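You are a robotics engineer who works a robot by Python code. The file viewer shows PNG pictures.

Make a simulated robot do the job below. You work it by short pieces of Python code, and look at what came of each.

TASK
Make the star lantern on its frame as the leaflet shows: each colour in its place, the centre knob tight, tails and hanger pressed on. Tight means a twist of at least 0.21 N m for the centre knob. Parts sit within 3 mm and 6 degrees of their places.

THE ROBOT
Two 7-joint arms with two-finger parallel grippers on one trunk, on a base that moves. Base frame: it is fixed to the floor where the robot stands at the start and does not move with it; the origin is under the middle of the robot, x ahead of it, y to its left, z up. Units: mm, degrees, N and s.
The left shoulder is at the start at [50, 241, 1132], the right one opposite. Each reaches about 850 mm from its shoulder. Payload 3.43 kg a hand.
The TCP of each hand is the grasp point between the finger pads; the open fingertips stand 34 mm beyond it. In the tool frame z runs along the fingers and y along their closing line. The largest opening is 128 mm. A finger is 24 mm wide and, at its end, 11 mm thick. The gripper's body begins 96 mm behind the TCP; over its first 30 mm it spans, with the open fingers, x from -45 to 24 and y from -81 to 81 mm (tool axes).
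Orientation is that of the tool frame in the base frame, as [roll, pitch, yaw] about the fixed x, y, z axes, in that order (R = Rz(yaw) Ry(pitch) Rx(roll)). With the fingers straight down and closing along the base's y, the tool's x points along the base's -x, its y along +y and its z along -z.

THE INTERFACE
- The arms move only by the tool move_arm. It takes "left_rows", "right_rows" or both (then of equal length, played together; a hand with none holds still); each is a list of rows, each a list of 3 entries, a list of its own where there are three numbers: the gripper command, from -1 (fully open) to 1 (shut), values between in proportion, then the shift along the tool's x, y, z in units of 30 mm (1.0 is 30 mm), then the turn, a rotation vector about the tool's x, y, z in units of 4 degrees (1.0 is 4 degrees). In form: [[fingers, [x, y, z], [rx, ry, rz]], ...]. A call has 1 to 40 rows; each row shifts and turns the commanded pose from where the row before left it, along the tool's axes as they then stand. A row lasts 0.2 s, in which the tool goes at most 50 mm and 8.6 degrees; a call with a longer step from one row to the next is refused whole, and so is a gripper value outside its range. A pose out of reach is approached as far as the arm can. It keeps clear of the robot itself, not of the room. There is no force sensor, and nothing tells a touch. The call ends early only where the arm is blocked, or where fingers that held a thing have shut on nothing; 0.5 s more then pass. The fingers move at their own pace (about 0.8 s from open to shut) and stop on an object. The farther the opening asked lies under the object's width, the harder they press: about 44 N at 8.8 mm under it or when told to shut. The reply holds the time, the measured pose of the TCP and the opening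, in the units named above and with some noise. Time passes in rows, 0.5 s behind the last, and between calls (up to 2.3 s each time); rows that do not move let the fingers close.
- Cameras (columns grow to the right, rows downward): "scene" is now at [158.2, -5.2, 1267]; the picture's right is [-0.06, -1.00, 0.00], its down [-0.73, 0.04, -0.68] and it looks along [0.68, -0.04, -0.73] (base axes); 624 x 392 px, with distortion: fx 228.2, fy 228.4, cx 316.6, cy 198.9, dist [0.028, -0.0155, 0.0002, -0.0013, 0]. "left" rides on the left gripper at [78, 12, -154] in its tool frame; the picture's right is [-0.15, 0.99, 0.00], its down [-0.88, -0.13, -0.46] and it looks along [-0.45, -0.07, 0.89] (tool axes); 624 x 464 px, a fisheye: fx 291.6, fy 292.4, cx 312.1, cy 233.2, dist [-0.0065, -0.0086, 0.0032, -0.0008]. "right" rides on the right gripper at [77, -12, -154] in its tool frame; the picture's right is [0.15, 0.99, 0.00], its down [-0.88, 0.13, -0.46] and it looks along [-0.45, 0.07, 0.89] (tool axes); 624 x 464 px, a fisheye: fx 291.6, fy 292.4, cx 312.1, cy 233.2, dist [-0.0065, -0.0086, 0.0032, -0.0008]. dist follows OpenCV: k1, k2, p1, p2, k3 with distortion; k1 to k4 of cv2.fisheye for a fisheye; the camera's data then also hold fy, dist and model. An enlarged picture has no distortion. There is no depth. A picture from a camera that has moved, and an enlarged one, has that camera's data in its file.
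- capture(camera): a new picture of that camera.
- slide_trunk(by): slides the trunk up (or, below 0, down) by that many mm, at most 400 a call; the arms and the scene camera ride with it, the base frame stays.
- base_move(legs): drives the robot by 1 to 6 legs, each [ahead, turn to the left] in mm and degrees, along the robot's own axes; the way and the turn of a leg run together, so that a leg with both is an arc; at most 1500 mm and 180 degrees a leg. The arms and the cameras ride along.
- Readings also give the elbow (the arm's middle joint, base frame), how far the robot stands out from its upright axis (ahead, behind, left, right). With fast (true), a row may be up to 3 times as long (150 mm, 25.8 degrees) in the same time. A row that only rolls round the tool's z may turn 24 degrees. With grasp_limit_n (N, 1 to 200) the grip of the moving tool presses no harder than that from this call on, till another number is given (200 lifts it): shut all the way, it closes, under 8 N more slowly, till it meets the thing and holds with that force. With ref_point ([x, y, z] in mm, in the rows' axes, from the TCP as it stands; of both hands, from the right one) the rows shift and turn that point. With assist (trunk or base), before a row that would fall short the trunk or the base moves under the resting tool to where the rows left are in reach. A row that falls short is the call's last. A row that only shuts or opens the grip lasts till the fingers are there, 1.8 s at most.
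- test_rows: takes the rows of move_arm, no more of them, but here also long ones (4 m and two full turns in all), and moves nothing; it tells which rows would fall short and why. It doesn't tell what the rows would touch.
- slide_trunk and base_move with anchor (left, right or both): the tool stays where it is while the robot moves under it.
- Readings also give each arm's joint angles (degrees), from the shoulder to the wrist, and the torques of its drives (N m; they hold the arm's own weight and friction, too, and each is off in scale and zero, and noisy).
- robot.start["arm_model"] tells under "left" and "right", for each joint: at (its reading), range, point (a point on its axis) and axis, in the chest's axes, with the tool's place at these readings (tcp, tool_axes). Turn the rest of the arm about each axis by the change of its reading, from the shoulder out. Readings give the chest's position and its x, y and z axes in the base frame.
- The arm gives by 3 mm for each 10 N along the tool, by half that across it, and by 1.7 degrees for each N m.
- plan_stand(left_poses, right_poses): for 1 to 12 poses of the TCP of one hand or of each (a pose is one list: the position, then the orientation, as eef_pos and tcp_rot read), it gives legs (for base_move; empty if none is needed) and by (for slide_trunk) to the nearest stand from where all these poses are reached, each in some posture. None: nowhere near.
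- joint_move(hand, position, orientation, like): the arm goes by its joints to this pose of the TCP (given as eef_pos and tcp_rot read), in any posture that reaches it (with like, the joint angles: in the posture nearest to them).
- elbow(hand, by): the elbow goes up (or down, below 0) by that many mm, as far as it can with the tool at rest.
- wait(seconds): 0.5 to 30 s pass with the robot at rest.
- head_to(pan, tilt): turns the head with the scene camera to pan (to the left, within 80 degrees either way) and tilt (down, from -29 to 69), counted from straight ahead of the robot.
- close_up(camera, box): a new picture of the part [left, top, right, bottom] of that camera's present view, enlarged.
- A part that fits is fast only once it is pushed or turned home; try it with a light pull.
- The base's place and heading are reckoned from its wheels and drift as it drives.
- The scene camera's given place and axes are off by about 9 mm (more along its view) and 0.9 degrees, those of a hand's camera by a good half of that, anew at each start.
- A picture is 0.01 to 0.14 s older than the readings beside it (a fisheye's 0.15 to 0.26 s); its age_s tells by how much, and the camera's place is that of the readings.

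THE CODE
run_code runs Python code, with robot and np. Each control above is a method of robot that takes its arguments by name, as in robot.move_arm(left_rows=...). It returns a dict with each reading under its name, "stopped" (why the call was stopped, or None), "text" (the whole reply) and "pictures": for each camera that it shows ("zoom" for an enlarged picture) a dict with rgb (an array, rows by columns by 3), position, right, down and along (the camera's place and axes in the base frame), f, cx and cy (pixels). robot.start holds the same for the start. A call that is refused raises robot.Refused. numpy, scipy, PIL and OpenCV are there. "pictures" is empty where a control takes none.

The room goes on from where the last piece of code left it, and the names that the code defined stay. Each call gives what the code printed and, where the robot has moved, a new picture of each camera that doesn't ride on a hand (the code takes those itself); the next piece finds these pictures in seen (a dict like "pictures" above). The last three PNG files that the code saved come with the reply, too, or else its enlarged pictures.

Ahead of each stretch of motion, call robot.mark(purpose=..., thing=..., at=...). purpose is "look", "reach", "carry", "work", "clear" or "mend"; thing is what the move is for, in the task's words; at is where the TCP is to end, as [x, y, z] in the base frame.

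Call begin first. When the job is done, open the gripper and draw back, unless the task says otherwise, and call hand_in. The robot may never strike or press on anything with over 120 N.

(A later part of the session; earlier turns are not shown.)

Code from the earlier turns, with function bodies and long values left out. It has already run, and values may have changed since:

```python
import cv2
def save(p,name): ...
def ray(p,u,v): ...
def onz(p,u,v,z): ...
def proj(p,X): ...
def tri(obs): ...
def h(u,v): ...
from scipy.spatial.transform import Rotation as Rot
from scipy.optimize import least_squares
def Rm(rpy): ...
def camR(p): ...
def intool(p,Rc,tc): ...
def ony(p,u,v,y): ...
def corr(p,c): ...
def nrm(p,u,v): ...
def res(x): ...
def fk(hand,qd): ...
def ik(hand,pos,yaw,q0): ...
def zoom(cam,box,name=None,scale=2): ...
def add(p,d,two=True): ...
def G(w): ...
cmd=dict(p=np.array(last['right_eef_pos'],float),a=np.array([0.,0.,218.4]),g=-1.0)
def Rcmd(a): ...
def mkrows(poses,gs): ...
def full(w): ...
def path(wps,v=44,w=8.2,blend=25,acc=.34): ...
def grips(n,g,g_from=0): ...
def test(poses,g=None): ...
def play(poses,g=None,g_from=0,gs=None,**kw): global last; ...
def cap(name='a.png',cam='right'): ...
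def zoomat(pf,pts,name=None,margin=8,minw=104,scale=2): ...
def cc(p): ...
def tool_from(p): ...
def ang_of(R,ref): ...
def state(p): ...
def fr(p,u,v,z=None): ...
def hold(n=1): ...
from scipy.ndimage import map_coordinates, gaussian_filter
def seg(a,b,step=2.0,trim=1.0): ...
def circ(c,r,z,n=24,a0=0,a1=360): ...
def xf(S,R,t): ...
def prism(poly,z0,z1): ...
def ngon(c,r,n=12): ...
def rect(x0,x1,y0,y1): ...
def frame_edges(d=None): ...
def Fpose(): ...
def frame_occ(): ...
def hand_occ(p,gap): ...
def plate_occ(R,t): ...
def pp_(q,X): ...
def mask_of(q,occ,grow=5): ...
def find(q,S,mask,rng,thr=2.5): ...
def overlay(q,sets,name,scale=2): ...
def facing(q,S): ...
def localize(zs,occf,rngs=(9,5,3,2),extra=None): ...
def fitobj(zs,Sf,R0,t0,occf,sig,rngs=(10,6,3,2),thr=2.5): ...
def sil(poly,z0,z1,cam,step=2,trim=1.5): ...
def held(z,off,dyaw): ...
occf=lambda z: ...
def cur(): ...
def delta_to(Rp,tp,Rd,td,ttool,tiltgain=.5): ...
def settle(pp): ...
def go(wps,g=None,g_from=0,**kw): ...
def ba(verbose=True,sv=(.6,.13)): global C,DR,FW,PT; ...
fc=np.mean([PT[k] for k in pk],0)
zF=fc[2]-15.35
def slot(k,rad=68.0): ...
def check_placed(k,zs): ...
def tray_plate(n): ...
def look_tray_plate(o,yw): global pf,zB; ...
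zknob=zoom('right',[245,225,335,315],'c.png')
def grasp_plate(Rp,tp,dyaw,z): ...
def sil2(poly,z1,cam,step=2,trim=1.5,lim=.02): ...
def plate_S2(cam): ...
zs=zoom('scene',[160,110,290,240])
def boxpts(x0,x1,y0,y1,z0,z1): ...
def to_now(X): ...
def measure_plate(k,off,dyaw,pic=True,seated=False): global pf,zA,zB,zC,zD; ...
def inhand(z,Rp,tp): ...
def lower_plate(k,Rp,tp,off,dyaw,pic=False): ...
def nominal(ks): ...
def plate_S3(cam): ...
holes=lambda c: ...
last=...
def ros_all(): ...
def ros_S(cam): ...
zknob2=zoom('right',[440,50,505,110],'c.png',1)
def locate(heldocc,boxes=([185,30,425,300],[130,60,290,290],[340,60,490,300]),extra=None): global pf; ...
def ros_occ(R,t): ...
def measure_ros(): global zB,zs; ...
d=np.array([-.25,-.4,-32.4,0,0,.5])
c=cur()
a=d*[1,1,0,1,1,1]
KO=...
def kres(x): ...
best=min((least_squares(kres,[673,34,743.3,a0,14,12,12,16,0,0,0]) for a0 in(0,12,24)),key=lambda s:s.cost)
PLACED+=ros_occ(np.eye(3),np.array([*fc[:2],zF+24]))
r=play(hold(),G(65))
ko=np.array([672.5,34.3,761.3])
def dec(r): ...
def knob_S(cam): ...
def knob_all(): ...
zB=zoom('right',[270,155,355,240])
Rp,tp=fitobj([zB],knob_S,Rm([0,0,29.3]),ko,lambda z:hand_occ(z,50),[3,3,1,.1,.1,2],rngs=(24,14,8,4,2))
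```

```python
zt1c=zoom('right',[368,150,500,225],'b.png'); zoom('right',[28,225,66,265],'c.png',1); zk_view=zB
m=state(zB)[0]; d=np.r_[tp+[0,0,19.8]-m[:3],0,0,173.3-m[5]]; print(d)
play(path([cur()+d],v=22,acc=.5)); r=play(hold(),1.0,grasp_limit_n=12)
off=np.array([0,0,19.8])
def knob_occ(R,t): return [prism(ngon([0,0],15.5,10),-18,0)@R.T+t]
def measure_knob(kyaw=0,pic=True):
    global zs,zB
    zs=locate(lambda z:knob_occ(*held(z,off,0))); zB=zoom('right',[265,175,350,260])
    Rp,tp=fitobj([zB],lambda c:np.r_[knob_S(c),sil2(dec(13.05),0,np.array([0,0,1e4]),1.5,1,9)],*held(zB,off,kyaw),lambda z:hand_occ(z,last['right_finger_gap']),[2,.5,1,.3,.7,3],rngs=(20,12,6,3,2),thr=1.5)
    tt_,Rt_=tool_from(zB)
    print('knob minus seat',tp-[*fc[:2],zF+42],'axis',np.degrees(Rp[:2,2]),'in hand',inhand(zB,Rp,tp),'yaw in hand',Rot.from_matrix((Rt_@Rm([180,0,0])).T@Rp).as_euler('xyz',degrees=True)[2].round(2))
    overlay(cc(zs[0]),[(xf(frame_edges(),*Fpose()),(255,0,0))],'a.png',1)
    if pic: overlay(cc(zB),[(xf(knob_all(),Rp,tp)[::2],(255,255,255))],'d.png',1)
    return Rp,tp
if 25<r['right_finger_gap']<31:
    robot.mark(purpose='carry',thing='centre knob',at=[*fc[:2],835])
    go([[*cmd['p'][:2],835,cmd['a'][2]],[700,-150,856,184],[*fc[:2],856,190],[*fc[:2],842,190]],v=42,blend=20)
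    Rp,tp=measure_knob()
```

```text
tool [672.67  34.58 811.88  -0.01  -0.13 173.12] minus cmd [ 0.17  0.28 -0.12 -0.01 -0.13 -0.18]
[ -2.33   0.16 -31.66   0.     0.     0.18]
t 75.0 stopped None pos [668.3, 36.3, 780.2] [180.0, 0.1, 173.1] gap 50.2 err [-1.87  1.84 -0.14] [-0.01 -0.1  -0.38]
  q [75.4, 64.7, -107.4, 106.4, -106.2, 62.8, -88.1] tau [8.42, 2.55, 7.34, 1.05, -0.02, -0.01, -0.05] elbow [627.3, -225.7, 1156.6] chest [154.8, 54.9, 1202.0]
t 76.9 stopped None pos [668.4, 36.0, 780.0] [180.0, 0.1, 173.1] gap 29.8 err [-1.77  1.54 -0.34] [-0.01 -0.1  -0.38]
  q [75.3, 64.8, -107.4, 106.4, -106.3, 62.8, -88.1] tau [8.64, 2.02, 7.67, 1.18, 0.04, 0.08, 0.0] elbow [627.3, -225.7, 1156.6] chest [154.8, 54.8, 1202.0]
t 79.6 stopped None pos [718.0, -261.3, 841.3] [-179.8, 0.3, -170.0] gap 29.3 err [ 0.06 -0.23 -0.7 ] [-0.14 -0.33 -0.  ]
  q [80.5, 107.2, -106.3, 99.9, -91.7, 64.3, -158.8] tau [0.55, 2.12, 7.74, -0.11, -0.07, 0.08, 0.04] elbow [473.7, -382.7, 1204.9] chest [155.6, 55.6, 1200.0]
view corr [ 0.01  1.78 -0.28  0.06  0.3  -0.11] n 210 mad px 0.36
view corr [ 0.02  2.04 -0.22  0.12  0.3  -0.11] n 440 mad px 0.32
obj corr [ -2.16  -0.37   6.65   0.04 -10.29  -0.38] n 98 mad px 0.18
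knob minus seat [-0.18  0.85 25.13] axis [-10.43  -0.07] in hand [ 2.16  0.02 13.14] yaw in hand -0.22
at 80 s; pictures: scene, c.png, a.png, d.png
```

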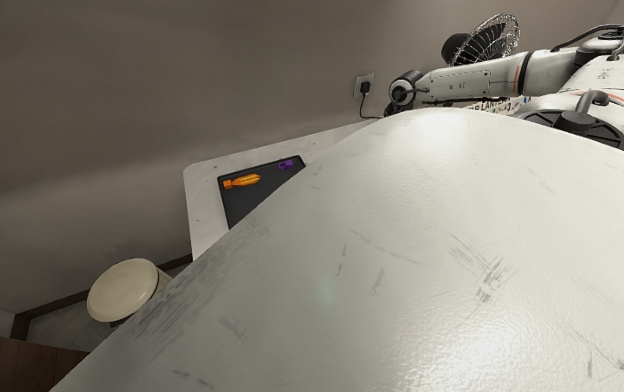

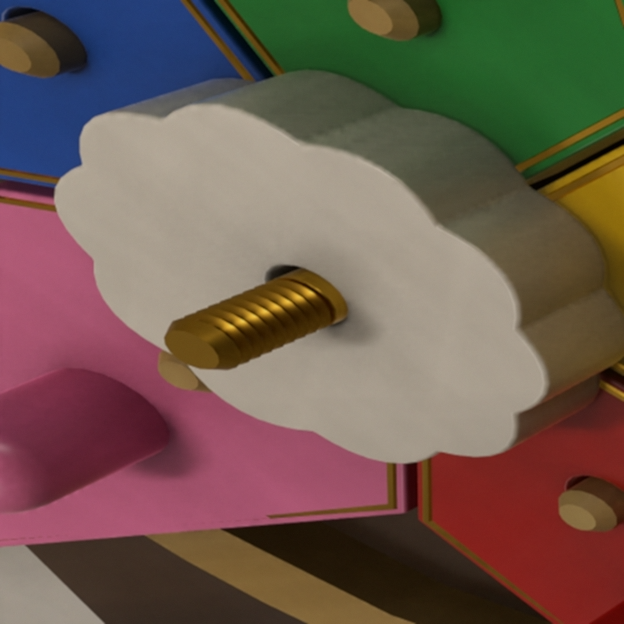

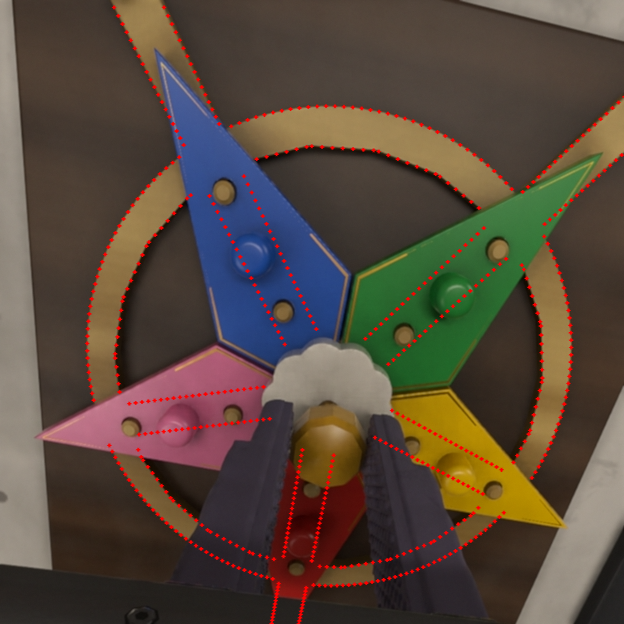

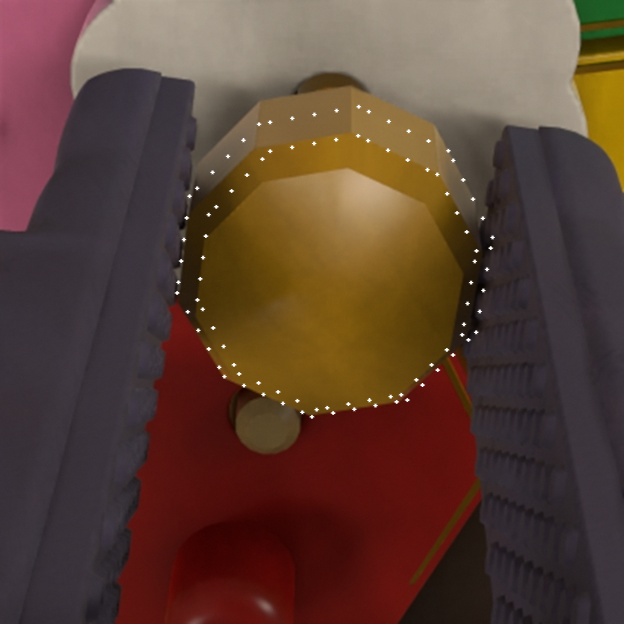

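```python
def knob_pnp(z,L,kyaw=0):
    q=cc(z); R0,t0=held(z,off,kyaw)
    def pose(x): return Rot.from_rotvec(np.radians(x[3:])).as_matrix()@R0,t0+x[:3]
    def f(x):
        R,t=pose(x); out=[]
        for lv,w in L:
            X=np.c_[dec(13.05 if lv==2 else 15.05),np.full(10,[-18,-4.1,0][lv])]@R.T+t; e=pp_(q,X)-w; out+=list(e[np.argmin(np.linalg.norm(e,axis=1))])
        return np.r_[out,x/[2,2,1,1,1,10]]
    s=least_squares(f,np.zeros(6),loss='soft_l1'); print(s.x,np.abs(s.fun[:-6]).max()); return pose(s.x)
def knob_S2(cam):
    L=[knob_S(cam),sil2(dec(13.05),0,np.array([0,0,1e4]),1.2,1,9)]
    s=sil2(dec(15.05),-4.1,np.array([0,0,1e4]),1.2,1,9); out=np.cross(s[:,3:6],[0,0,1]); L.append(s[np.sum(out*(cam-s[:,:3]),1)/cam[2]>.1]); return np.concatenate(L)
def knob_rep(Rp,tp):
    global off,kyaw
    tt_,Rt_=tool_from(zB); off=inhand(zB,Rp,tp); kyaw=Rot.from_matrix((Rt_@Rm([180,0,0])).T@Rp).as_euler('xyz',degrees=True)[2]
    print('knob minus seat',tp-[*fc[:2],zF+42],'axis',np.degrees(Rp[:2,2]),'in hand',off,'yaw in hand',kyaw.round(2))
    overlay(cc(zB),[(xf(knob_all(),Rp,tp)[::2],(255,255,255))],'d.png',1)
def knob_fit(R0,t0,rngs=(4,3,2)): return fitobj([zB],knob_S2,R0,t0,lambda z:hand_occ(z,last['right_finger_gap']),[1,1,.7,.5,.5,3],rngs=rngs,thr=1.2)
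Rp,tp=knob_pnp(zB,[(2,w) for w in[(346,169),(427,203),(462,269),(262,182),(205,236),(312,414),(397,402)]]+[(1,w) for w in[(352,133),(443,173),(257,150)]]+[(0,w) for w in[(353,87),(437,124),(261,101)]])
knob_rep(Rp,tp); Rp,tp=knob_fit(Rp,tp); knob_rep(Rp,tp)
c=cur(); test(np.array([c+[0,0,-10,0,0,-22*(i+1)] for i in range(15)]))
```

```text
[2.73 0.55 0.08 0.58 0.34 0.77] 3.950243339177973
knob minus seat [ 4.71  1.77 18.55] axis [ 0.15 -0.65] in hand [-2.79  0.06 19.73] yaw in hand 0.77
obj corr [-0.19 -0.26  0.65 -0.4  -0.09 -0.29] n 172 mad px 0.08
knob minus seat [ 4.52  1.51 19.2 ] axis [ 0.06 -0.25] in hand [-2.55 -0.16 19.08] yaw in hand 0.48
15 every row is in reach
at 80 s; pictures: scene, d.png
```

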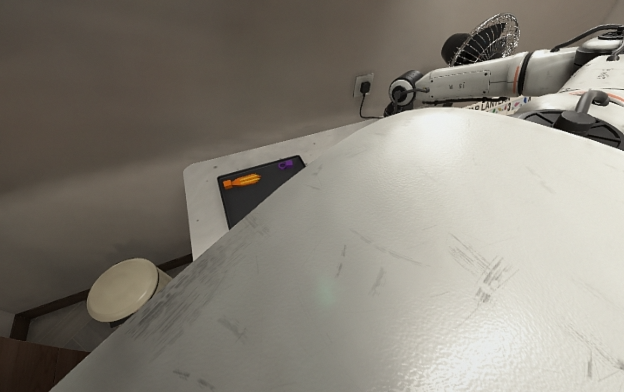

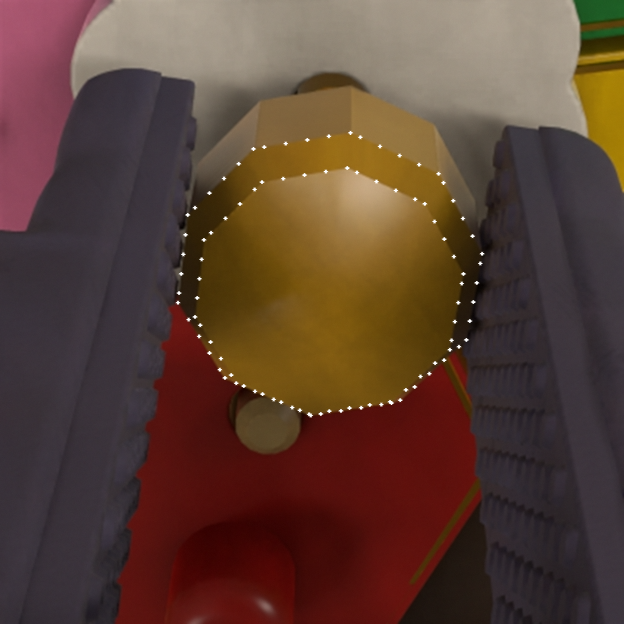

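```python
PO=np.array([fc[0]-.1,fc[1]+.15])
def measure_knob(rngs=(4,3,2)):
    global zs,zB
    zs=locate(lambda z:knob_occ(*held(z,off,0))); zB=zoom('right',[265,175,350,260])
    Rp,tp=knob_fit(*held(zB,off,kyaw),rngs=rngs); knob_rep(Rp,tp); return Rp,tp
d=np.r_[PO-tp[:2],-3.8,0,0,0]; c=cur()
play(np.array([c+.7*d,c+d,c+d])); Rp,tp=measure_knob()
```

```text
t 80.4 stopped None pos [711.8, -262.6, 836.9] [-179.8, 0.4, -170.1] gap 29.3 err [-1.52 -0.18 -1.3 ] [-0.13 -0.43 -0.1 ]
  q [83.2, 108.2, -109.3, 100.7, -93.0, 64.1, -158.5] tau [-0.15, 1.15, 8.09, 0.0, -0.03, 0.05, 0.0] elbow [468.8, -387.2, 1205.4] chest [155.2, 55.8, 1200.3]
view corr [-0.03  2.45  0.25  0.02  0.07 -0.16] n 206 mad px 0.37
view corr [-0.09  2.62  0.28  0.06  0.08 -0.15] n 434 mad px 0.33
obj corr [-0.07 -0.02  0.24  0.01  0.12 -0.22] n 161 mad px 0.05
knob minus seat [-1.27 -0.53 14.99] axis [-0.17  0.11] in hand [-2.48 -0.17 18.84] yaw in hand 0.25
at 80 s; pictures: scene, d.png
```

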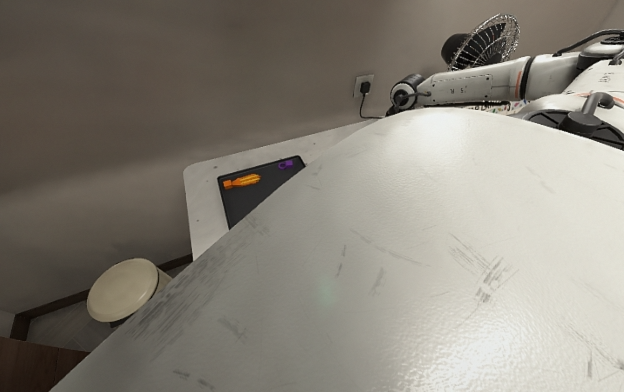

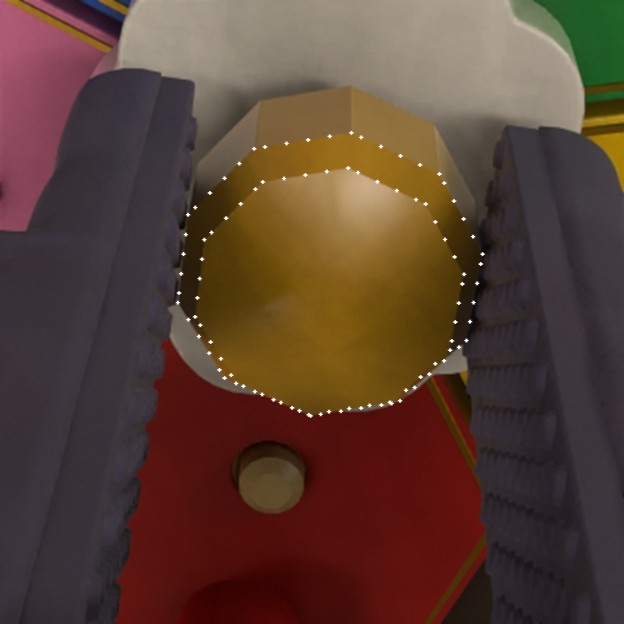

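```python
c=cur(); a=np.array([1.0,.6,0,0,0,0])
play(np.array([c+a+[0,0,z,0,0,0] for z in(-1,-3.5,-6.5,-8,-8)])); Rp,tp=measure_knob((8,5,3,2))
```

```text
t 81.6 stopped None pos [714.0, -262.0, 829.5] [179.9, 0.0, -170.1] gap 29.3 err [-0.32 -0.18 -0.7 ] [ 0.1   0.02 -0.1 ]
  q [82.7, 107.1, -110.3, 99.6, -92.5, 62.6, -158.7] tau [-0.52, 2.12, 6.7, 0.17, 0.4, 0.54, -0.03] elbow [476.3, -386.4, 1204.1] chest [155.2, 55.8, 1200.3]
view corr [-0.19  1.27  0.21  0.23  0.05 -0.18] n 206 mad px 0.37
view corr [-0.39  1.58  0.25  0.3   0.08 -0.15] n 432 mad px 0.33
obj corr [ 0.08 -0.03 -0.19 -0.01  0.14 -0.19] n 166 mad px 0.01
knob minus seat [-0.09  0.4   6.44] axis [0.18 0.06] in hand [-2.56 -0.21 19.03] yaw in hand 0.06
at 82 s; pictures: scene, d.png
```

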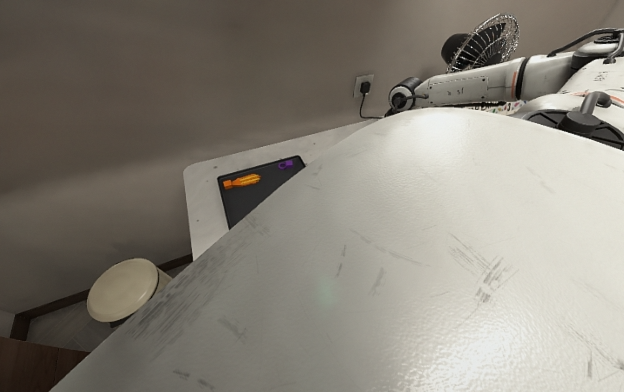

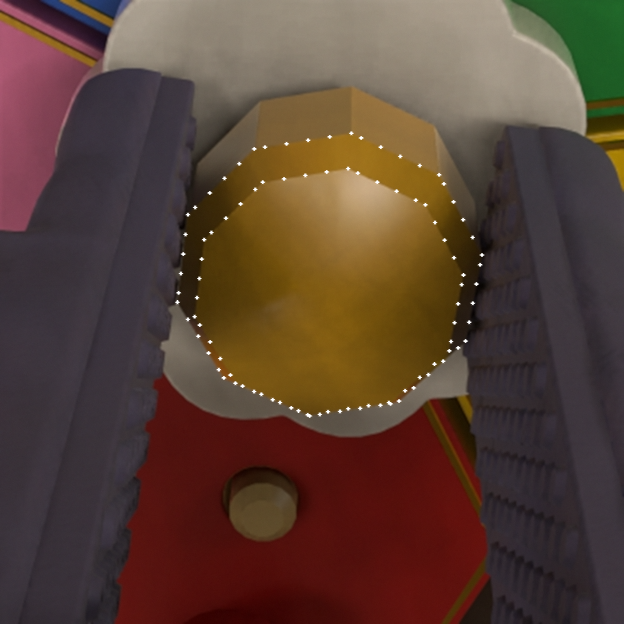

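```python
robot.mark(purpose='work',thing='centre knob',at=[*fc[:2],zF+42+19])
c=cur()
play(np.array([c+[0,0,z,0,0,0] for z in(-2.5,-4,-4)])); Rp,tp=measure_knob((8,5,3,2))
```

```text
t 82.2 stopped None pos [713.9, -263.0, 827.9] [-180.0, 0.0, -170.1] gap 29.3 err [-0.42 -1.18  1.7 ] [-0.  -0.  -0.1]
  q [82.6, 106.9, -110.5, 99.4, -92.5, 62.2, -158.6] tau [-1.43, 1.84, 5.66, 0.82, 0.44, 0.61, 0.09] elbow [474.9, -383.9, 1202.9] chest [155.0, 55.9, 1200.4]
view corr [-0.72  1.51  0.99  0.1   0.02 -0.17] n 208 mad px 0.36
view corr [-0.85  1.88  1.07  0.19  0.04 -0.15] n 430 mad px 0.34
obj corr [ 0.09  0.05 -0.09 -0.07  0.13  0.01] n 167 mad px 0.08
knob minus seat [0.28 0.23 4.54] axis [0.03 0.12] in hand [-2.66 -0.17 19.12] yaw in hand 0.07
at 82 s; pictures: scene, d.png
```

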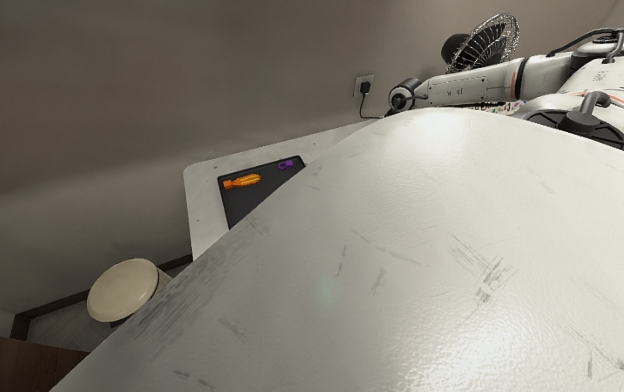

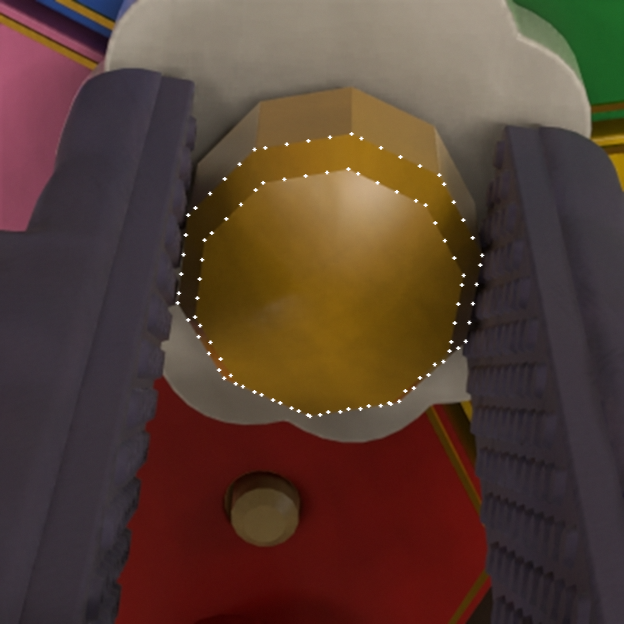

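```python
def twist(deg,dz=0,step=18,ref=None,g=None,**kw):
    global last
    ref=np.array([off[0],off[1],0.]) if ref is None else np.array(ref,float); g=cmd['g'] if g is None else g
    rows=[]; rest=deg
    if dz or abs(deg)>30:
        a=np.sign(deg)*min(8,abs(deg)); rows.append([g,[0,0,dz/30],[0,0,a/4]]); rest-=a
    n=int(np.ceil(abs(rest)/step)); rows+=[[g,[0,0,0],[0,0,rest/n/4]]]*n if n else []
    r=robot.move_arm(right_rows=rows,ref_point=ref.tolist(),**kw); last=r
    K=cmd['p']+Rcmd(cmd['a'])@ref; cmd['a'][2]-=deg; cmd['p']=K-Rcmd(cmd['a'])@ref-[0,0,dz]; cmd['g']=g
    ep=np.array(r['right_eef_pos'])-cmd['p']; ea=np.degrees(Rot.from_matrix(Rm(r['right_tcp_rot'])@Rcmd(cmd['a']).T).as_rotvec())
    print('t',r['time'],'stopped',r['stopped'],'pos',r['right_eef_pos'],r['right_tcp_rot'],'gap',r['right_finger_gap'],'err',ep,ea)
    print('  q',r['right_joint angles'],'tau',r['right_joint torques']); return r
twist(108); Rp,tp=measure_knob((8,5,3,2))
```

```text
t 84.0 stopped None pos [716.8, -259.6, 828.1] [180.0, -0.1, 81.9] gap 29.3 err [-0.71 -0.67  1.9 ] [ 0.1  -0.01 -0.1 ]
  q [81.5, 106.0, -109.7, 98.9, -92.0, 62.2, -50.4] tau [-0.84, 2.2, 6.01, 0.23, 0.18, 0.29, 0.08]
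view corr [ 0.14 -1.46  0.72  0.07  0.23 -0.1 ] n 204 mad px 0.28
view corr [ 0.07 -1.63  0.72  0.04  0.25 -0.2 ] n 424 mad px 0.35
obj corr [ 0.05 -0.1   0.19 -0.01  0.05  0.26] n 170 mad px 0.01
knob minus seat [-0.05 -0.06  4.03] axis [-0.06  0.  ] in hand [-2.75 -0.11 18.93] yaw in hand 0.33
at 84 s; pictures: scene, d.png
```

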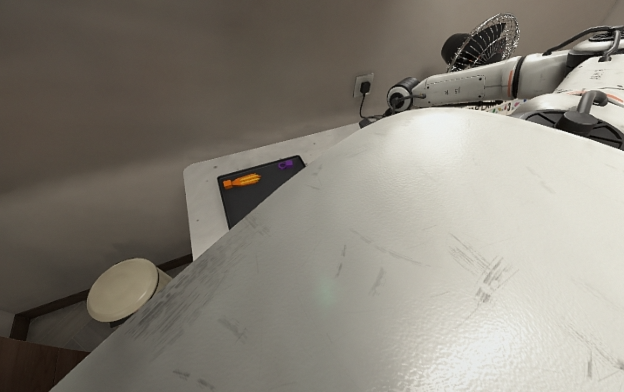

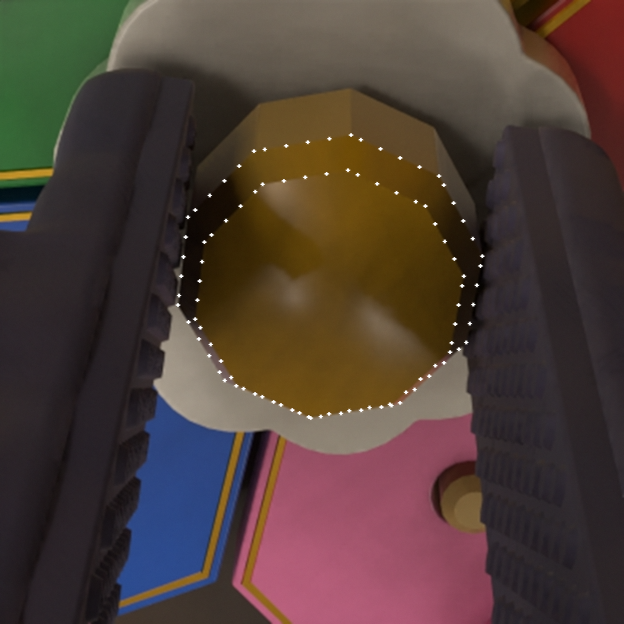

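```python
twist(212,dz=.6,step=21); Rp,tp=measure_knob((8,5,3,2))
overlay(cc(zs[0]),[(xf(frame_edges(),*Fpose()),(255,0,0))],'a.png',1)
```

```text
t 86.8 stopped None pos [714.3, -263.9, 826.3] [-179.5, 0.1, -130.2] gap 29.3 err [-0.86 -0.24  0.7 ] [-0.25 -0.45 -0.2 ]
  q [83.8, 107.0, -111.6, 99.5, -93.4, 62.3, 161.7] tau [-1.14, 1.62, 5.94, 0.75, 0.69, 0.81, 0.04]
view corr [-0.85  0.34  2.13 -0.03 -0.01  0.55] n 190 mad px 0.35
view corr [-2.65  0.44  2.13 -0.01  0.51 -0.28] n 417 mad px 0.34
obj corr [ 0.02 -0.03  0.2   0.01  0.13  0.45] n 172 mad px 0.03
knob minus seat [-0.01  0.14  3.24] axis [-0.14 -0.01] in hand [-2.74 -0.15 18.74] yaw in hand 0.78
at 87 s; pictures: scene, d.png, a.png
```

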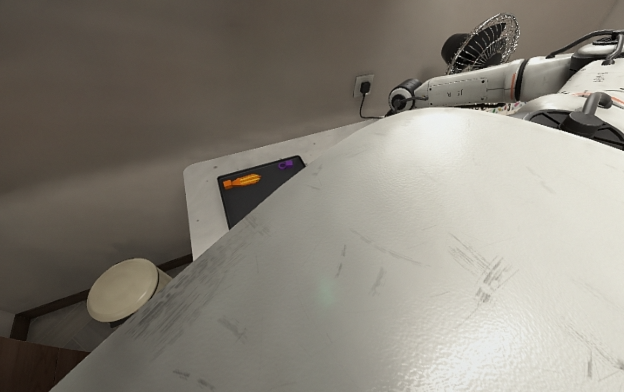

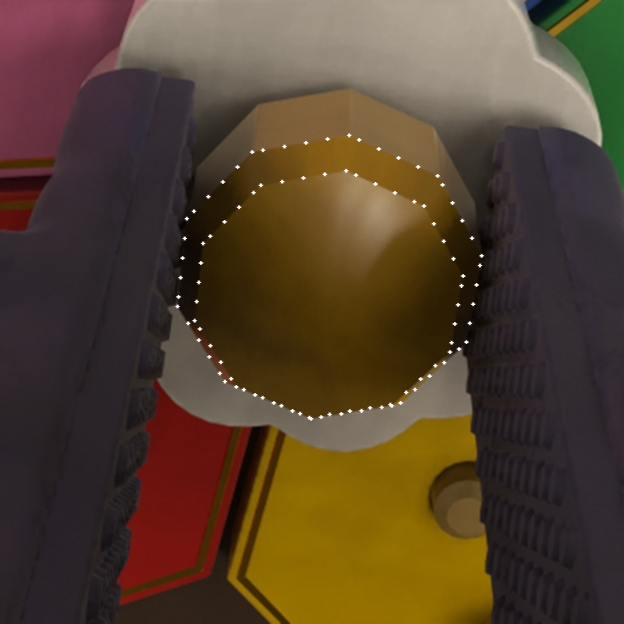

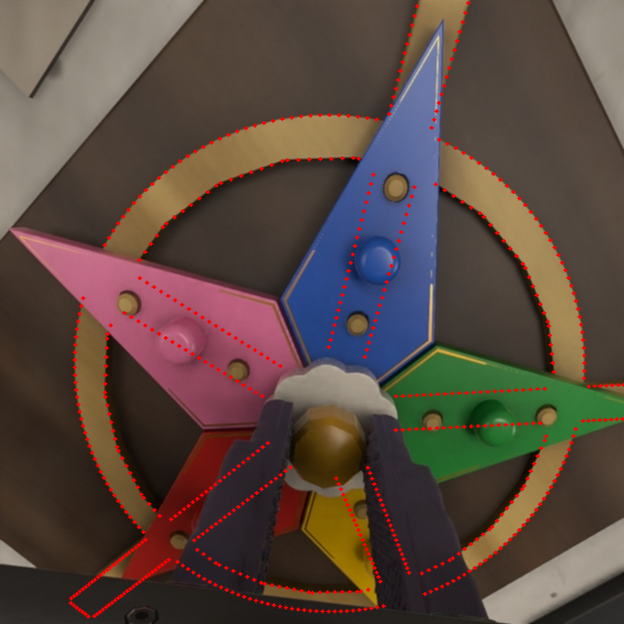

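```python
def rewind(deg,shift):
    global last
    g=G(42); s=Rcmd(cmd['a']).T@np.array(shift,float); n=int(np.ceil((deg-16)/23.5))
    rows=[[g,[0,0,0],[0,0,0]],[g,(s/30).tolist(),[0,0,-2]]]+[[g,[0,0,0],[0,0,-(deg-16)/n/4]]]*n+[[g,[0,0,0],[0,0,-2]],[g,[0,0,0],[0,0,0]]]
    r=robot.move_arm(right_rows=rows); last=r; cmd['p']=cmd['p']+shift; cmd['a'][2]+=deg; cmd['g']=g
    print('t',r['time'],r['stopped'],r['right_eef_pos'],r['right_tcp_rot'],r['right_finger_gap'],np.array(r['right_eef_pos'])-cmd['p'],r['right_joint angles'],r['right_joint torques'])
rewind(324.6,np.r_[np.array([716.9,-261.6])-cmd['p'][:2],1.7])
off=np.array([0,0,19.8]); kyaw=0
Rp,tp=measure_knob((12,8,5,3,2))
```

```text
t 91.1 None [714.4, -262.0, 825.5] [179.8, 0.0, -165.3] 42.3 [-2.5 -0.4 -1.8] [80.9, 106.4, -109.5, 98.9, -91.6, 61.7, -163.6] [0.74, 2.39, 7.94, 0.16, -0.03, 0.18, 0.02]
view corr [-0.14  1.21  1.44  0.07  0.02 -0.15] n 187 mad px 0.37
view corr [-0.12  1.69  1.53  0.17  0.01 -0.13] n 400 mad px 0.33
obj corr [ 1.48  0.18  1.42 -0.09  0.02  0.23] n 231 mad px 0.01
knob minus seat [0.29 0.12 3.36] axis [ 0.09 -0.04] in hand [-1.47 -0.19 18.38] yaw in hand 0.23
at 91 s; pictures: scene, d.png
```

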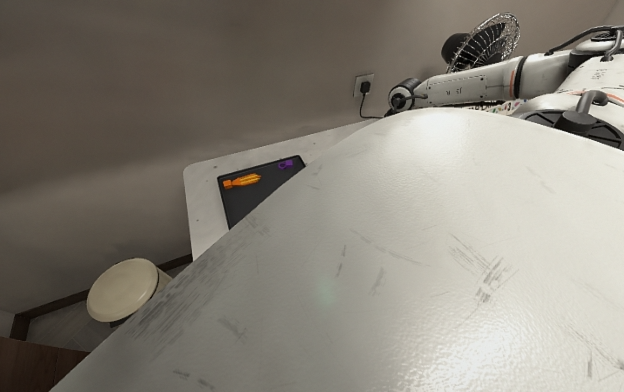

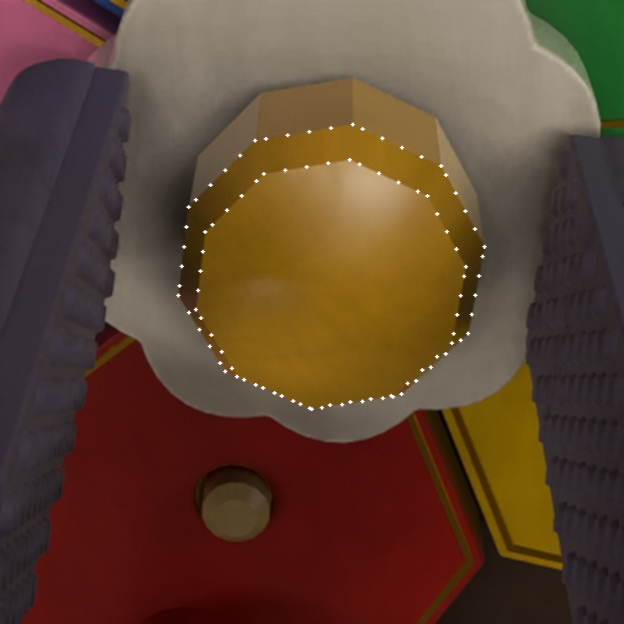

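```python
r=play(hold(),1.0)
r=twist(162,dz=1.2,step=22,ref=[-1.2,-.15,0]); Rp,tp=measure_knob((8,5,3,2))
if abs(r['right_joint torques'][6])<.17 and abs(kyaw)<2.5:
    r=twist(162,dz=.8,step=22); Rp,tp=measure_knob((8,5,3,2))
```

```text
t 92.7 stopped None pos [714.3, -261.9, 825.7] [179.8, 0.0, -165.4] gap 29.5 err [-2.6 -0.3 -1.6] [ 0.19  0.05 -0.  ]
  q [80.9, 106.4, -109.5, 98.9, -91.6, 61.7, -163.6] tau [0.73, 1.96, 7.95, -0.18, 0.02, 0.13, 0.0] elbow [475.7, -383.5, 1204.5] chest [155.2, 55.2, 1201.1]
t 94.8 stopped None pos [717.1, -261.2, 825.3] [-180.0, 0.1, 32.4] gap 29.5 err [-2.09 -0.28 -0.8 ] [-0.05  0.08 -0.2 ]
  q [82.1, 106.0, -110.0, 98.7, -92.1, 62.5, -1.1] tau [0.88, 1.53, 8.6, 0.07, 0.18, 0.11, -0.03]
view corr [-0.56 -2.04 -1.92  0.16  0.46 -1.22] n 209 mad px 0.37
view corr [-0.79 -1.85 -1.91  0.2   0.5  -1.2 ] n 420 mad px 0.34
obj corr [-0.12 -0.08  0.1   0.05 -0.19  0.21] n 177 mad px 0.09
knob minus seat [-0.06 -0.38  2.78] axis [ 0.05 -0.13] in hand [-1.62 -0.19 18.28] yaw in hand 0.45
t 96.8 stopped None pos [715.6, -262.5, 824.9] [-179.9, 0.1, -129.6] gap 29.5 err [-0.95  0.26 -0.4 ] [ 0.01 -0.14 -0.2 ]
  q [85.0, 106.5, -113.0, 98.7, -93.1, 62.3, 160.9] tau [0.27, 1.59, 7.54, 0.0, -0.05, -0.04, 0.05]
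view corr [-1.34  0.16  0.06 -0.05  0.04 -0.6 ] n 190 mad px 0.32
view corr [-2.15  0.13  0.06 -0.04  0.3  -1.08] n 384 mad px 0.33
obj corr [ 0.06  0.   -0.02 -0.06  0.15  0.02] n 175 mad px 0.04
knob minus seat [-0.17  0.2   2.2 ] axis [-0.27  0.03] in hand [-1.65 -0.24 18.3 ] yaw in hand 0.47
at 97 s; pictures: scene, d.png
```

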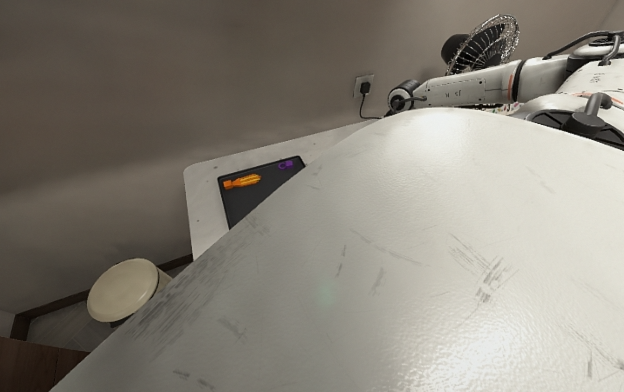

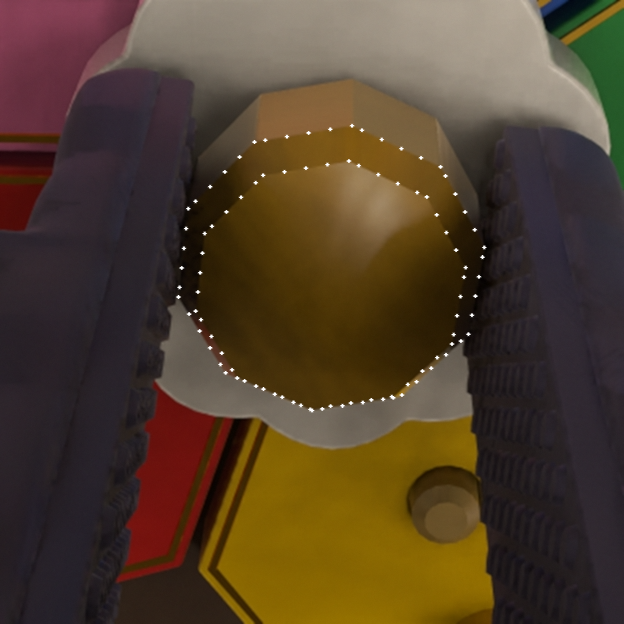

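```python
def knob_search():
    global zs,zB
    zs=locate(lambda z:knob_occ(*held(z,off,0))); zB=zoom('right',[265,175,350,260]); zB['_c']={}
    q=cc(zB); mk=mask_of(q,hand_occ(zB,last['right_finger_gap'])); im=gaussian_filter(zB['rgb'].astype(float),(1.5,1.5,0)); gy,gx=np.gradient(im,axis=(0,1)); best=(-1,)
    for ky in np.arange(-18,18,2.):
        for dx in np.arange(-2,2.1,.25):
            for dy in(-.5,0,.5) if last['right_finger_gap']<33 else np.arange(-2,2.1,.33):
                R,t=held(zB,off+[dx,dy,0],ky); S=xf(sil2(dec(13.05),0,np.array([0,0,1e4]),1.5,1,9),R,t)
                uv=pp_(q,S[:,:3]); tg=pp_(q,S[:,:3]+.1*S[:,3:])-uv; tg/=np.linalg.norm(tg,axis=1,keepdims=True); u,v=np.round(uv).astype(int).T
                sc=np.sqrt(np.linalg.norm(gx[v,u]*-tg[:,1:]+gy[v,u]*tg[:,:1],axis=1)).mean()
                if sc>best[0]: best=(sc,R,t)
    Rp,tp=knob_fit(best[1],best[2]); knob_rep(Rp,tp); return Rp,tp
rewind(324.3,np.r_[np.array([717.6,-261.4])-cmd['p'][:2],1.0])
off=np.array([-.7,0,18.8]); Rp,tp=knob_search()
r=play(hold(),1.0); k0=kyaw
for i in range(2):
    r=twist(162,dz=.7,step=20); Rp,tp=knob_search()
    if abs(r['right_joint torques'][6])>.17 or abs(kyaw-k0)>2.5: break
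```

```text
t 101.0 None [716.1, -260.9, 825.6] [179.7, 0.2, -165.1] 41.5 [-1.5  0.5 -0.7] [81.4, 106.2, -110.0, 98.8, -91.8, 61.4, -163.8] [0.76, 2.22, 7.47, -0.61, -0.08, 0.11, 0.05]
view corr [-0.29  0.45  1.23 -0.15  0.06 -0.44] n 183 mad px 0.35
view corr [-0.8   0.59  1.24 -0.12  0.18 -0.52] n 369 mad px 0.35
obj corr [ 0.03 -0.05  0.15 -0.13  0.12  0.49] n 236 mad px 0.09
knob minus seat [-0.11  0.07  2.25] axis [-0.23 -0.12] in hand [-0.47 -0.4  18.65] yaw in hand 2.49
t 102.6 stopped None pos [715.9, -261.2, 825.4] [-179.9, 0.0, -165.2] gap 29.3 err [-1.7  0.2 -0.9] [-0.1  -0.03 -0.1 ]
  q [81.2, 106.0, -109.8, 98.8, -92.1, 61.7, -163.3] tau [0.86, 2.14, 7.64, -0.36, 0.01, 0.09, -0.01] elbow [478.8, -380.2, 1201.4] chest [155.4, 54.9, 1201.0]
t 104.9 stopped None pos [716.9, -262.6, 825.2] [-179.7, 0.1, 32.4] gap 29.3 err [-1.87 -0.85 -0.4 ] [ 0.2   0.25 -0.5 ]
  q [81.2, 106.0, -109.7, 98.4, -91.6, 61.8, -1.5] tau [0.33, 1.91, 8.11, -0.76, -0.01, 0.04, 0.06]
view corr [-2.14 -1.44 -1.09  0.13  0.85 -2.11] n 212 mad px 0.37
view corr [-2.47 -1.2  -1.06  0.18  0.91 -2.09] n 428 mad px 0.35
obj corr [ 0.15 -0.1   0.05 -0.03 -0.16 -0.01] n 172 mad px 0.01
knob minus seat [-0.13 -0.42  1.64] axis [ 0.   -0.26] in hand [-0.4  -0.24 18.6 ] yaw in hand -0.01
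t 107.0 stopped None pos [717.5, -261.1, 823.8] [-179.8, -0.1, -129.4] gap 29.3 err [-0.36  0.83 -1.1 ] [-0.2  -0.09 -0.3 ]
  q [84.5, 106.2, -112.4, 98.6, -92.9, 62.3, 160.7] tau [0.68, 1.7, 8.08, -0.02, 0.06, 0.02, -0.05]
view corr [-0.82  0.09 -0.02 -0.07  0.14 -0.35] n 190 mad px 0.38
view corr [-1.04  0.08 -0.05 -0.07  0.17 -0.3 ] n 374 mad px 0.33
obj corr [-0.07  0.   -0.02 -0.08  0.18 -0.08] n 165 mad px 0.04
knob minus seat [-0.05  0.18  1.09] axis [-0.14  0.12] in hand [-0.36 -0.18 18.62] yaw in hand -0.08
at 107 s; pictures: scene, d.png
```

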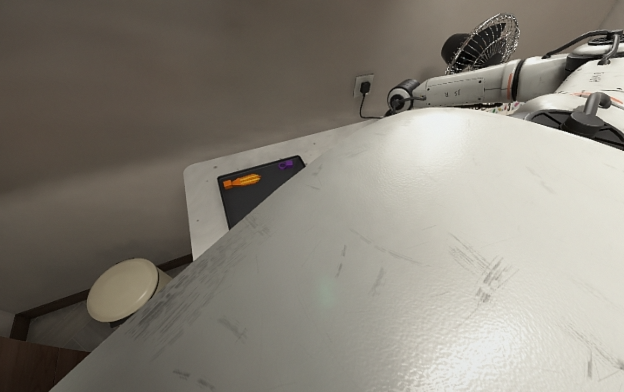

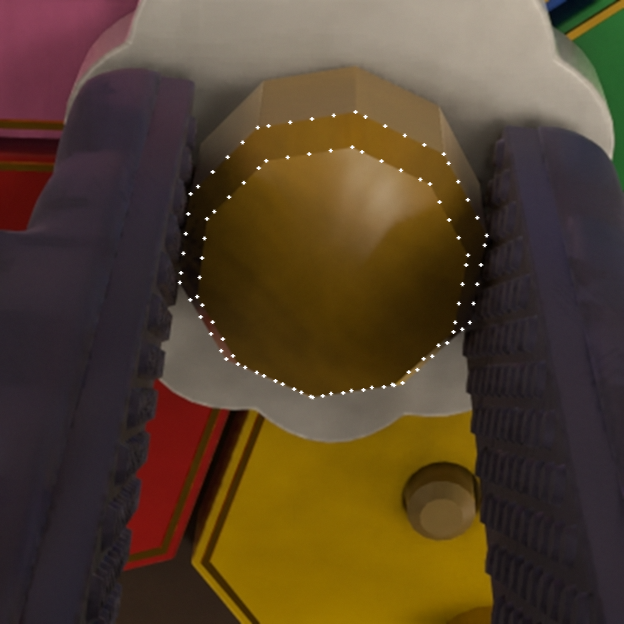

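```python
rewind(324.0,np.r_[np.array([717.8,-261.5])-cmd['p'][:2],.5])
r=play(hold(),1.0); off=np.array([-.4,-.2,18.8]); Rp,tp=knob_search(); k0=kyaw
for i in range(4):
    r=twist(81,dz=.35,step=18.5); Rp,tp=knob_search()
    if abs(r['right_joint torques'][6])>.17 or abs(kyaw-k0)>2.5: break
```

```text
t 111.5 None [716.1, -261.0, 824.5] [179.8, 0.1, -165.2] 42.6 [-1.7  0.5 -0.9] [79.3, 105.8, -108.6, 98.7, -91.3, 60.9, -163.6] [0.51, 2.95, 7.76, 0.01, 0.04, 0.2, -0.06]
t 112.9 stopped None pos [716.2, -260.9, 824.8] [179.9, 0.1, -165.2] gap 29.5 err [-1.6  0.6 -0.6] [ 0.12 -0.07 -0.1 ]
  q [79.3, 105.9, -108.6, 98.7, -91.3, 60.9, -163.7] tau [0.91, 2.6, 7.77, -0.49, 0.22, 0.07, -0.05] elbow [482.3, -379.9, 1205.8] chest [155.8, 55.9, 1201.1]
view corr [-0.38  0.47  0.21  0.05  0.05 -0.29] n 193 mad px 0.36
view corr [-0.55  0.73  0.27  0.11  0.07 -0.25] n 409 mad px 0.34
obj corr [ 0.27  0.12 -0.59 -0.09  0.11 -0.11] n 181 mad px 0.08
knob minus seat [0.18 0.21 1.24] axis [0.06 0.04] in hand [-0.69 -0.15 19.39] yaw in hand -0.11
t 114.3 stopped None pos [715.6, -260.9, 826.0] [179.9, 0.1, 113.8] gap 29.5 err [-2.77 -0.13  0.95] [-0.05 -0.13 -0.1 ]
  q [81.5, 105.9, -110.3, 98.8, -92.3, 61.4, -82.2] tau [0.42, 2.08, 7.85, -0.22, 0.04, 0.08, 0.07]
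view corr [ 0.42 -0.77  1.01  0.03  0.17  0.03] n 190 mad px 0.37
view corr [ 0.56 -0.51  1.01  0.09  0.17 -0.12] n 371 mad px 0.33
obj corr [ 0.03 -0.04 -0.09  0.12  0.11 -0.18] n 181 mad px 0.01
knob minus seat [ 0.12 -0.18  0.89] axis [-0.04 -0.  ] in hand [-0.74 -0.14 19.48] yaw in hand -0.18
t 115.7 stopped None pos [718.4, -260.9, 824.4] [-179.9, -0.2, 32.6] gap 29.5 err [-0.84  0.32 -0.3 ] [ 0.19 -0.11 -0.3 ]
  q [81.6, 105.9, -110.2, 98.4, -91.8, 61.5, -1.7] tau [-0.48, 2.85, 6.93, -0.77, -0.21, 0.16, 0.02]
view corr [-1.48  0.08  0.42 -0.03 -0.06  0.22] n 173 mad px 0.33
view corr [-1.68  0.03  0.38 -0.04  0.02 -0.03] n 352 mad px 0.34
obj corr [-0.04  0.02 -0.08 -0.05 -0.01  0.13] n 183 mad px 0.08
knob minus seat [-0.11 -0.14  0.51] axis [-0.04 -0.08] in hand [-0.76 -0.18 19.55] yaw in hand 0.13
t 117.1 stopped None pos [716.4, -263.0, 823.2] [-179.9, -0.2, -48.4] gap 29.5 err [-2.48 -0.83 -1.15] [-0.08 -0.21 -0.3 ]
  q [80.7, 106.0, -109.3, 98.6, -91.9, 61.6, 79.6] tau [-0.1, 2.73, 7.53, -0.85, -0.25, 0.48, 0.03]
view corr [-1.42 -0.64  0.66  0.03  0.01 -0.12] n 188 mad px 0.36
view corr [-2.67 -1.03  0.66 -0.04  0.49 -1.3 ] n 389 mad px 0.34
obj corr [-0.    0.08  0.03 -0.02  0.04  0.12] n 184 mad px 0.09
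knob minus seat [-0.32 -0.2   0.23] axis [-0.16 -0.18] in hand [-0.82 -0.22 19.52] yaw in hand 0.12
t 118.5 stopped None pos [716.8, -262.1, 824.0] [-180.0, 0.1, -129.3] gap 29.5 err [-1.01 -0.19  0.  ] [ 0.08 -0.06 -0.2 ]
  q [84.2, 106.2, -112.1, 98.6, -92.7, 62.4, 160.6] tau [1.53, 0.94, 7.68, -0.16, 0.33, -0.27, 0.07]
view corr [-0.9   0.    0.59  0.05 -0.18  0.03] n 197 mad px 0.36
view corr [-1.53  0.05  0.62  0.07 -0.02 -0.16] n 384 mad px 0.34
obj corr [-0.08 -0.07  0.06 -0.01  0.12  0.3 ] n 179 mad px 0.06
knob minus seat [-0.15 -0.05 -0.03] axis [-0.07  0.03] in hand [-0.71 -0.2  19.47] yaw in hand 0.3
at 119 s; pictures: scene, d.png
```

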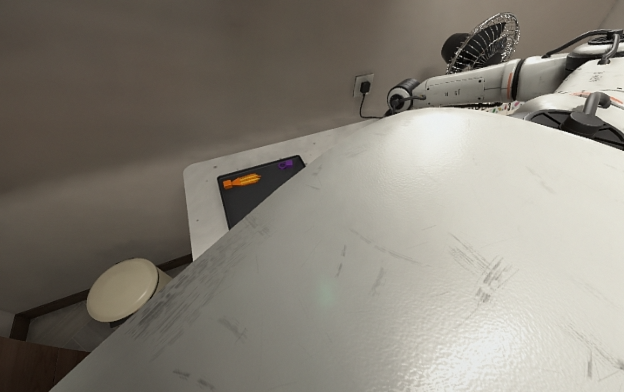

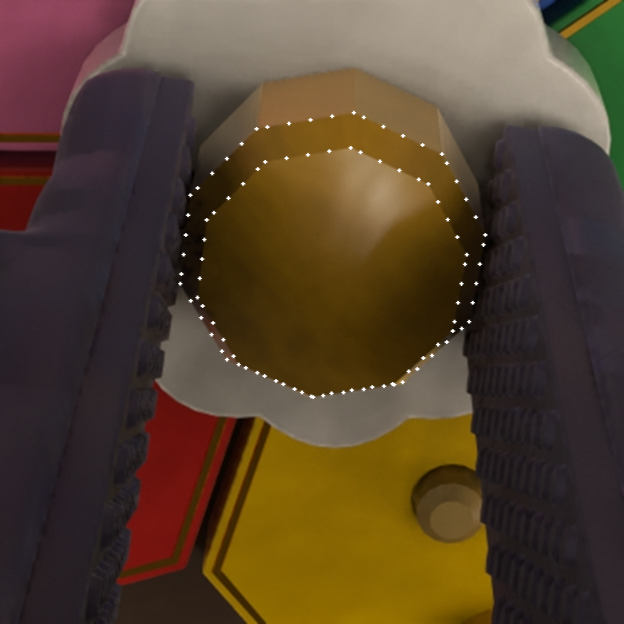

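```python
rewind(288.0,np.r_[np.array([717.9,-261.5])-cmd['p'][:2],0.])
r=play(hold(),1.0); Rp,tp=knob_search(); k0=kyaw
for i in range(6):
    r=twist(45,dz=.15,step=13); Rp,tp=knob_search()
    if abs(r['right_joint torques'][6])>.15 or abs(kyaw-k0)>2.: break
```

```text
t 122.4 None [716.7, -262.7, 823.1] [179.8, 0.0, 159.3] 41.5 [-1.2 -1.2 -0.9] [79.8, 105.7, -109.0, 98.4, -91.2, 60.9, -128.3] [0.27, 2.59, 7.82, -0.6, 0.05, 0.05, -0.01]
t 123.7 stopped None pos [716.7, -262.9, 823.1] [179.9, -0.1, 158.8] gap 29.5 err [-1.2 -1.4 -0.9] [ 0.13  0.06 -0.1 ]
  q [79.7, 105.7, -109.0, 98.4, -91.3, 61.0, -127.8] tau [0.85, 2.42, 7.64, -0.16, 0.04, 0.08, -0.03] elbow [484.0, -382.7, 1207.2] chest [155.1, 54.9, 1199.5]
view corr [-0.3  -0.1   0.97  0.16  0.09 -0.33] n 206 mad px 0.36
view corr [-0.4  -0.    1.    0.19  0.11 -0.34] n 437 mad px 0.34
obj corr [-0.12  0.1   0.37 -0.06  0.13  0.39] n 180 mad px 0.02
knob minus seat [ 0.48  0.03 -0.08] axis [ 0.29 -0.08] in hand [-0.31 -0.16 19.09] yaw in hand 0.39
t 125.0 stopped None pos [716.5, -262.7, 823.0] [179.8, 0.1, 113.5] gap 29.5 err [-1.65 -1.29 -0.85] [-0.01 -0.22 -0.4 ]
  q [81.3, 105.9, -110.1, 98.7, -92.0, 61.3, -82.2] tau [0.72, 2.3, 7.4, 0.42, 0.26, 0.22, 0.06]
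view corr [ 0.59 -0.03  0.59  0.11  0.57 -0.92] n 214 mad px 0.37
view corr [ 0.52  0.04  0.61  0.13  0.59 -0.92] n 448 mad px 0.35
obj corr [0.03 0.   0.08 0.05 0.13 0.49] n 178 mad px 0.02
knob minus seat [ 0.13 -0.22 -0.13] axis [-0.05 -0.11] in hand [-0.32 -0.12 19.02] yaw in hand 0.49
t 126.1 stopped None pos [716.4, -262.6, 822.8] [179.8, 0.0, 68.6] gap 29.5 err [-2.  -1.1 -0.9] [-0.07 -0.19 -0.3 ]
  q [80.6, 105.8, -109.7, 98.7, -92.0, 61.1, -37.1] tau [0.56, 1.64, 7.81, -0.11, 0.05, 0.14, 0.09]
view corr [ 0.21 -0.69  0.4   0.03  0.44 -0.7 ] n 207 mad px 0.37
view corr [ 0.15 -0.74  0.39  0.03  0.47 -0.81] n 411 mad px 0.34
obj corr [-0.03 -0.02 -0.03  0.1   0.05  0.53] n 178 mad px 0.02
knob minus seat [-0.1  -0.16 -0.33] axis [-0.13  0.04] in hand [-0.35 -0.14 19.05] yaw in hand 0.53
t 127.9 stopped None pos [716.6, -262.9, 823.5] [179.7, 0.2, 23.9] gap 29.5 err [-1.92 -1.14 -0.05] [-0.36  0.06  0.  ]
  q [79.9, 105.8, -108.8, 98.8, -91.9, 61.4, 7.6] tau [1.82, 3.33, 8.83, 0.05, 0.06, 0.13, -0.01]
view corr [ 0.08 -1.66  1.47  0.08  0.07 -0.26] n 202 mad px 0.37
view corr [ 0.01 -1.72  1.49  0.07  0.08 -0.26] n 404 mad px 0.34
obj corr [-0.01  0.01 -0.05  0.09 -0.06  0.69] n 177 mad px 0.07
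knob minus seat [-0.3  -0.32 -0.53] axis [-0.07 -0.03] in hand [-0.36 -0.15 19.1 ] yaw in hand 0.69
t 129.3 stopped None pos [716.7, -263.1, 823.1] [-179.9, 0.1, -21.0] gap 29.1 err [-1.71 -1.06 -0.3 ] [0.13 0.06 0.1 ]
  q [82.7, 106.0, -111.2, 98.4, -92.1, 61.7, 52.0] tau [-0.5, 2.27, 7.38, -0.72, -0.25, 0.59, 0.2]
view corr [-0.88 -0.33  0.09  0.35  0.17 -0.68] n 203 mad px 0.36
view corr [-1.06 -0.56  0.06  0.31  0.19 -0.66] n 415 mad px 0.34
obj corr [-0.24  0.19 -0.61 -0.09 -0.14 -0.54] n 174 mad px 0.09
knob minus seat [-0.61 -0.01 -0.64] axis [-0.36 -0.06] in hand [-0.15 -0.24 19.71] yaw in hand -8.54
at 129 s; pictures: scene, d.png
```

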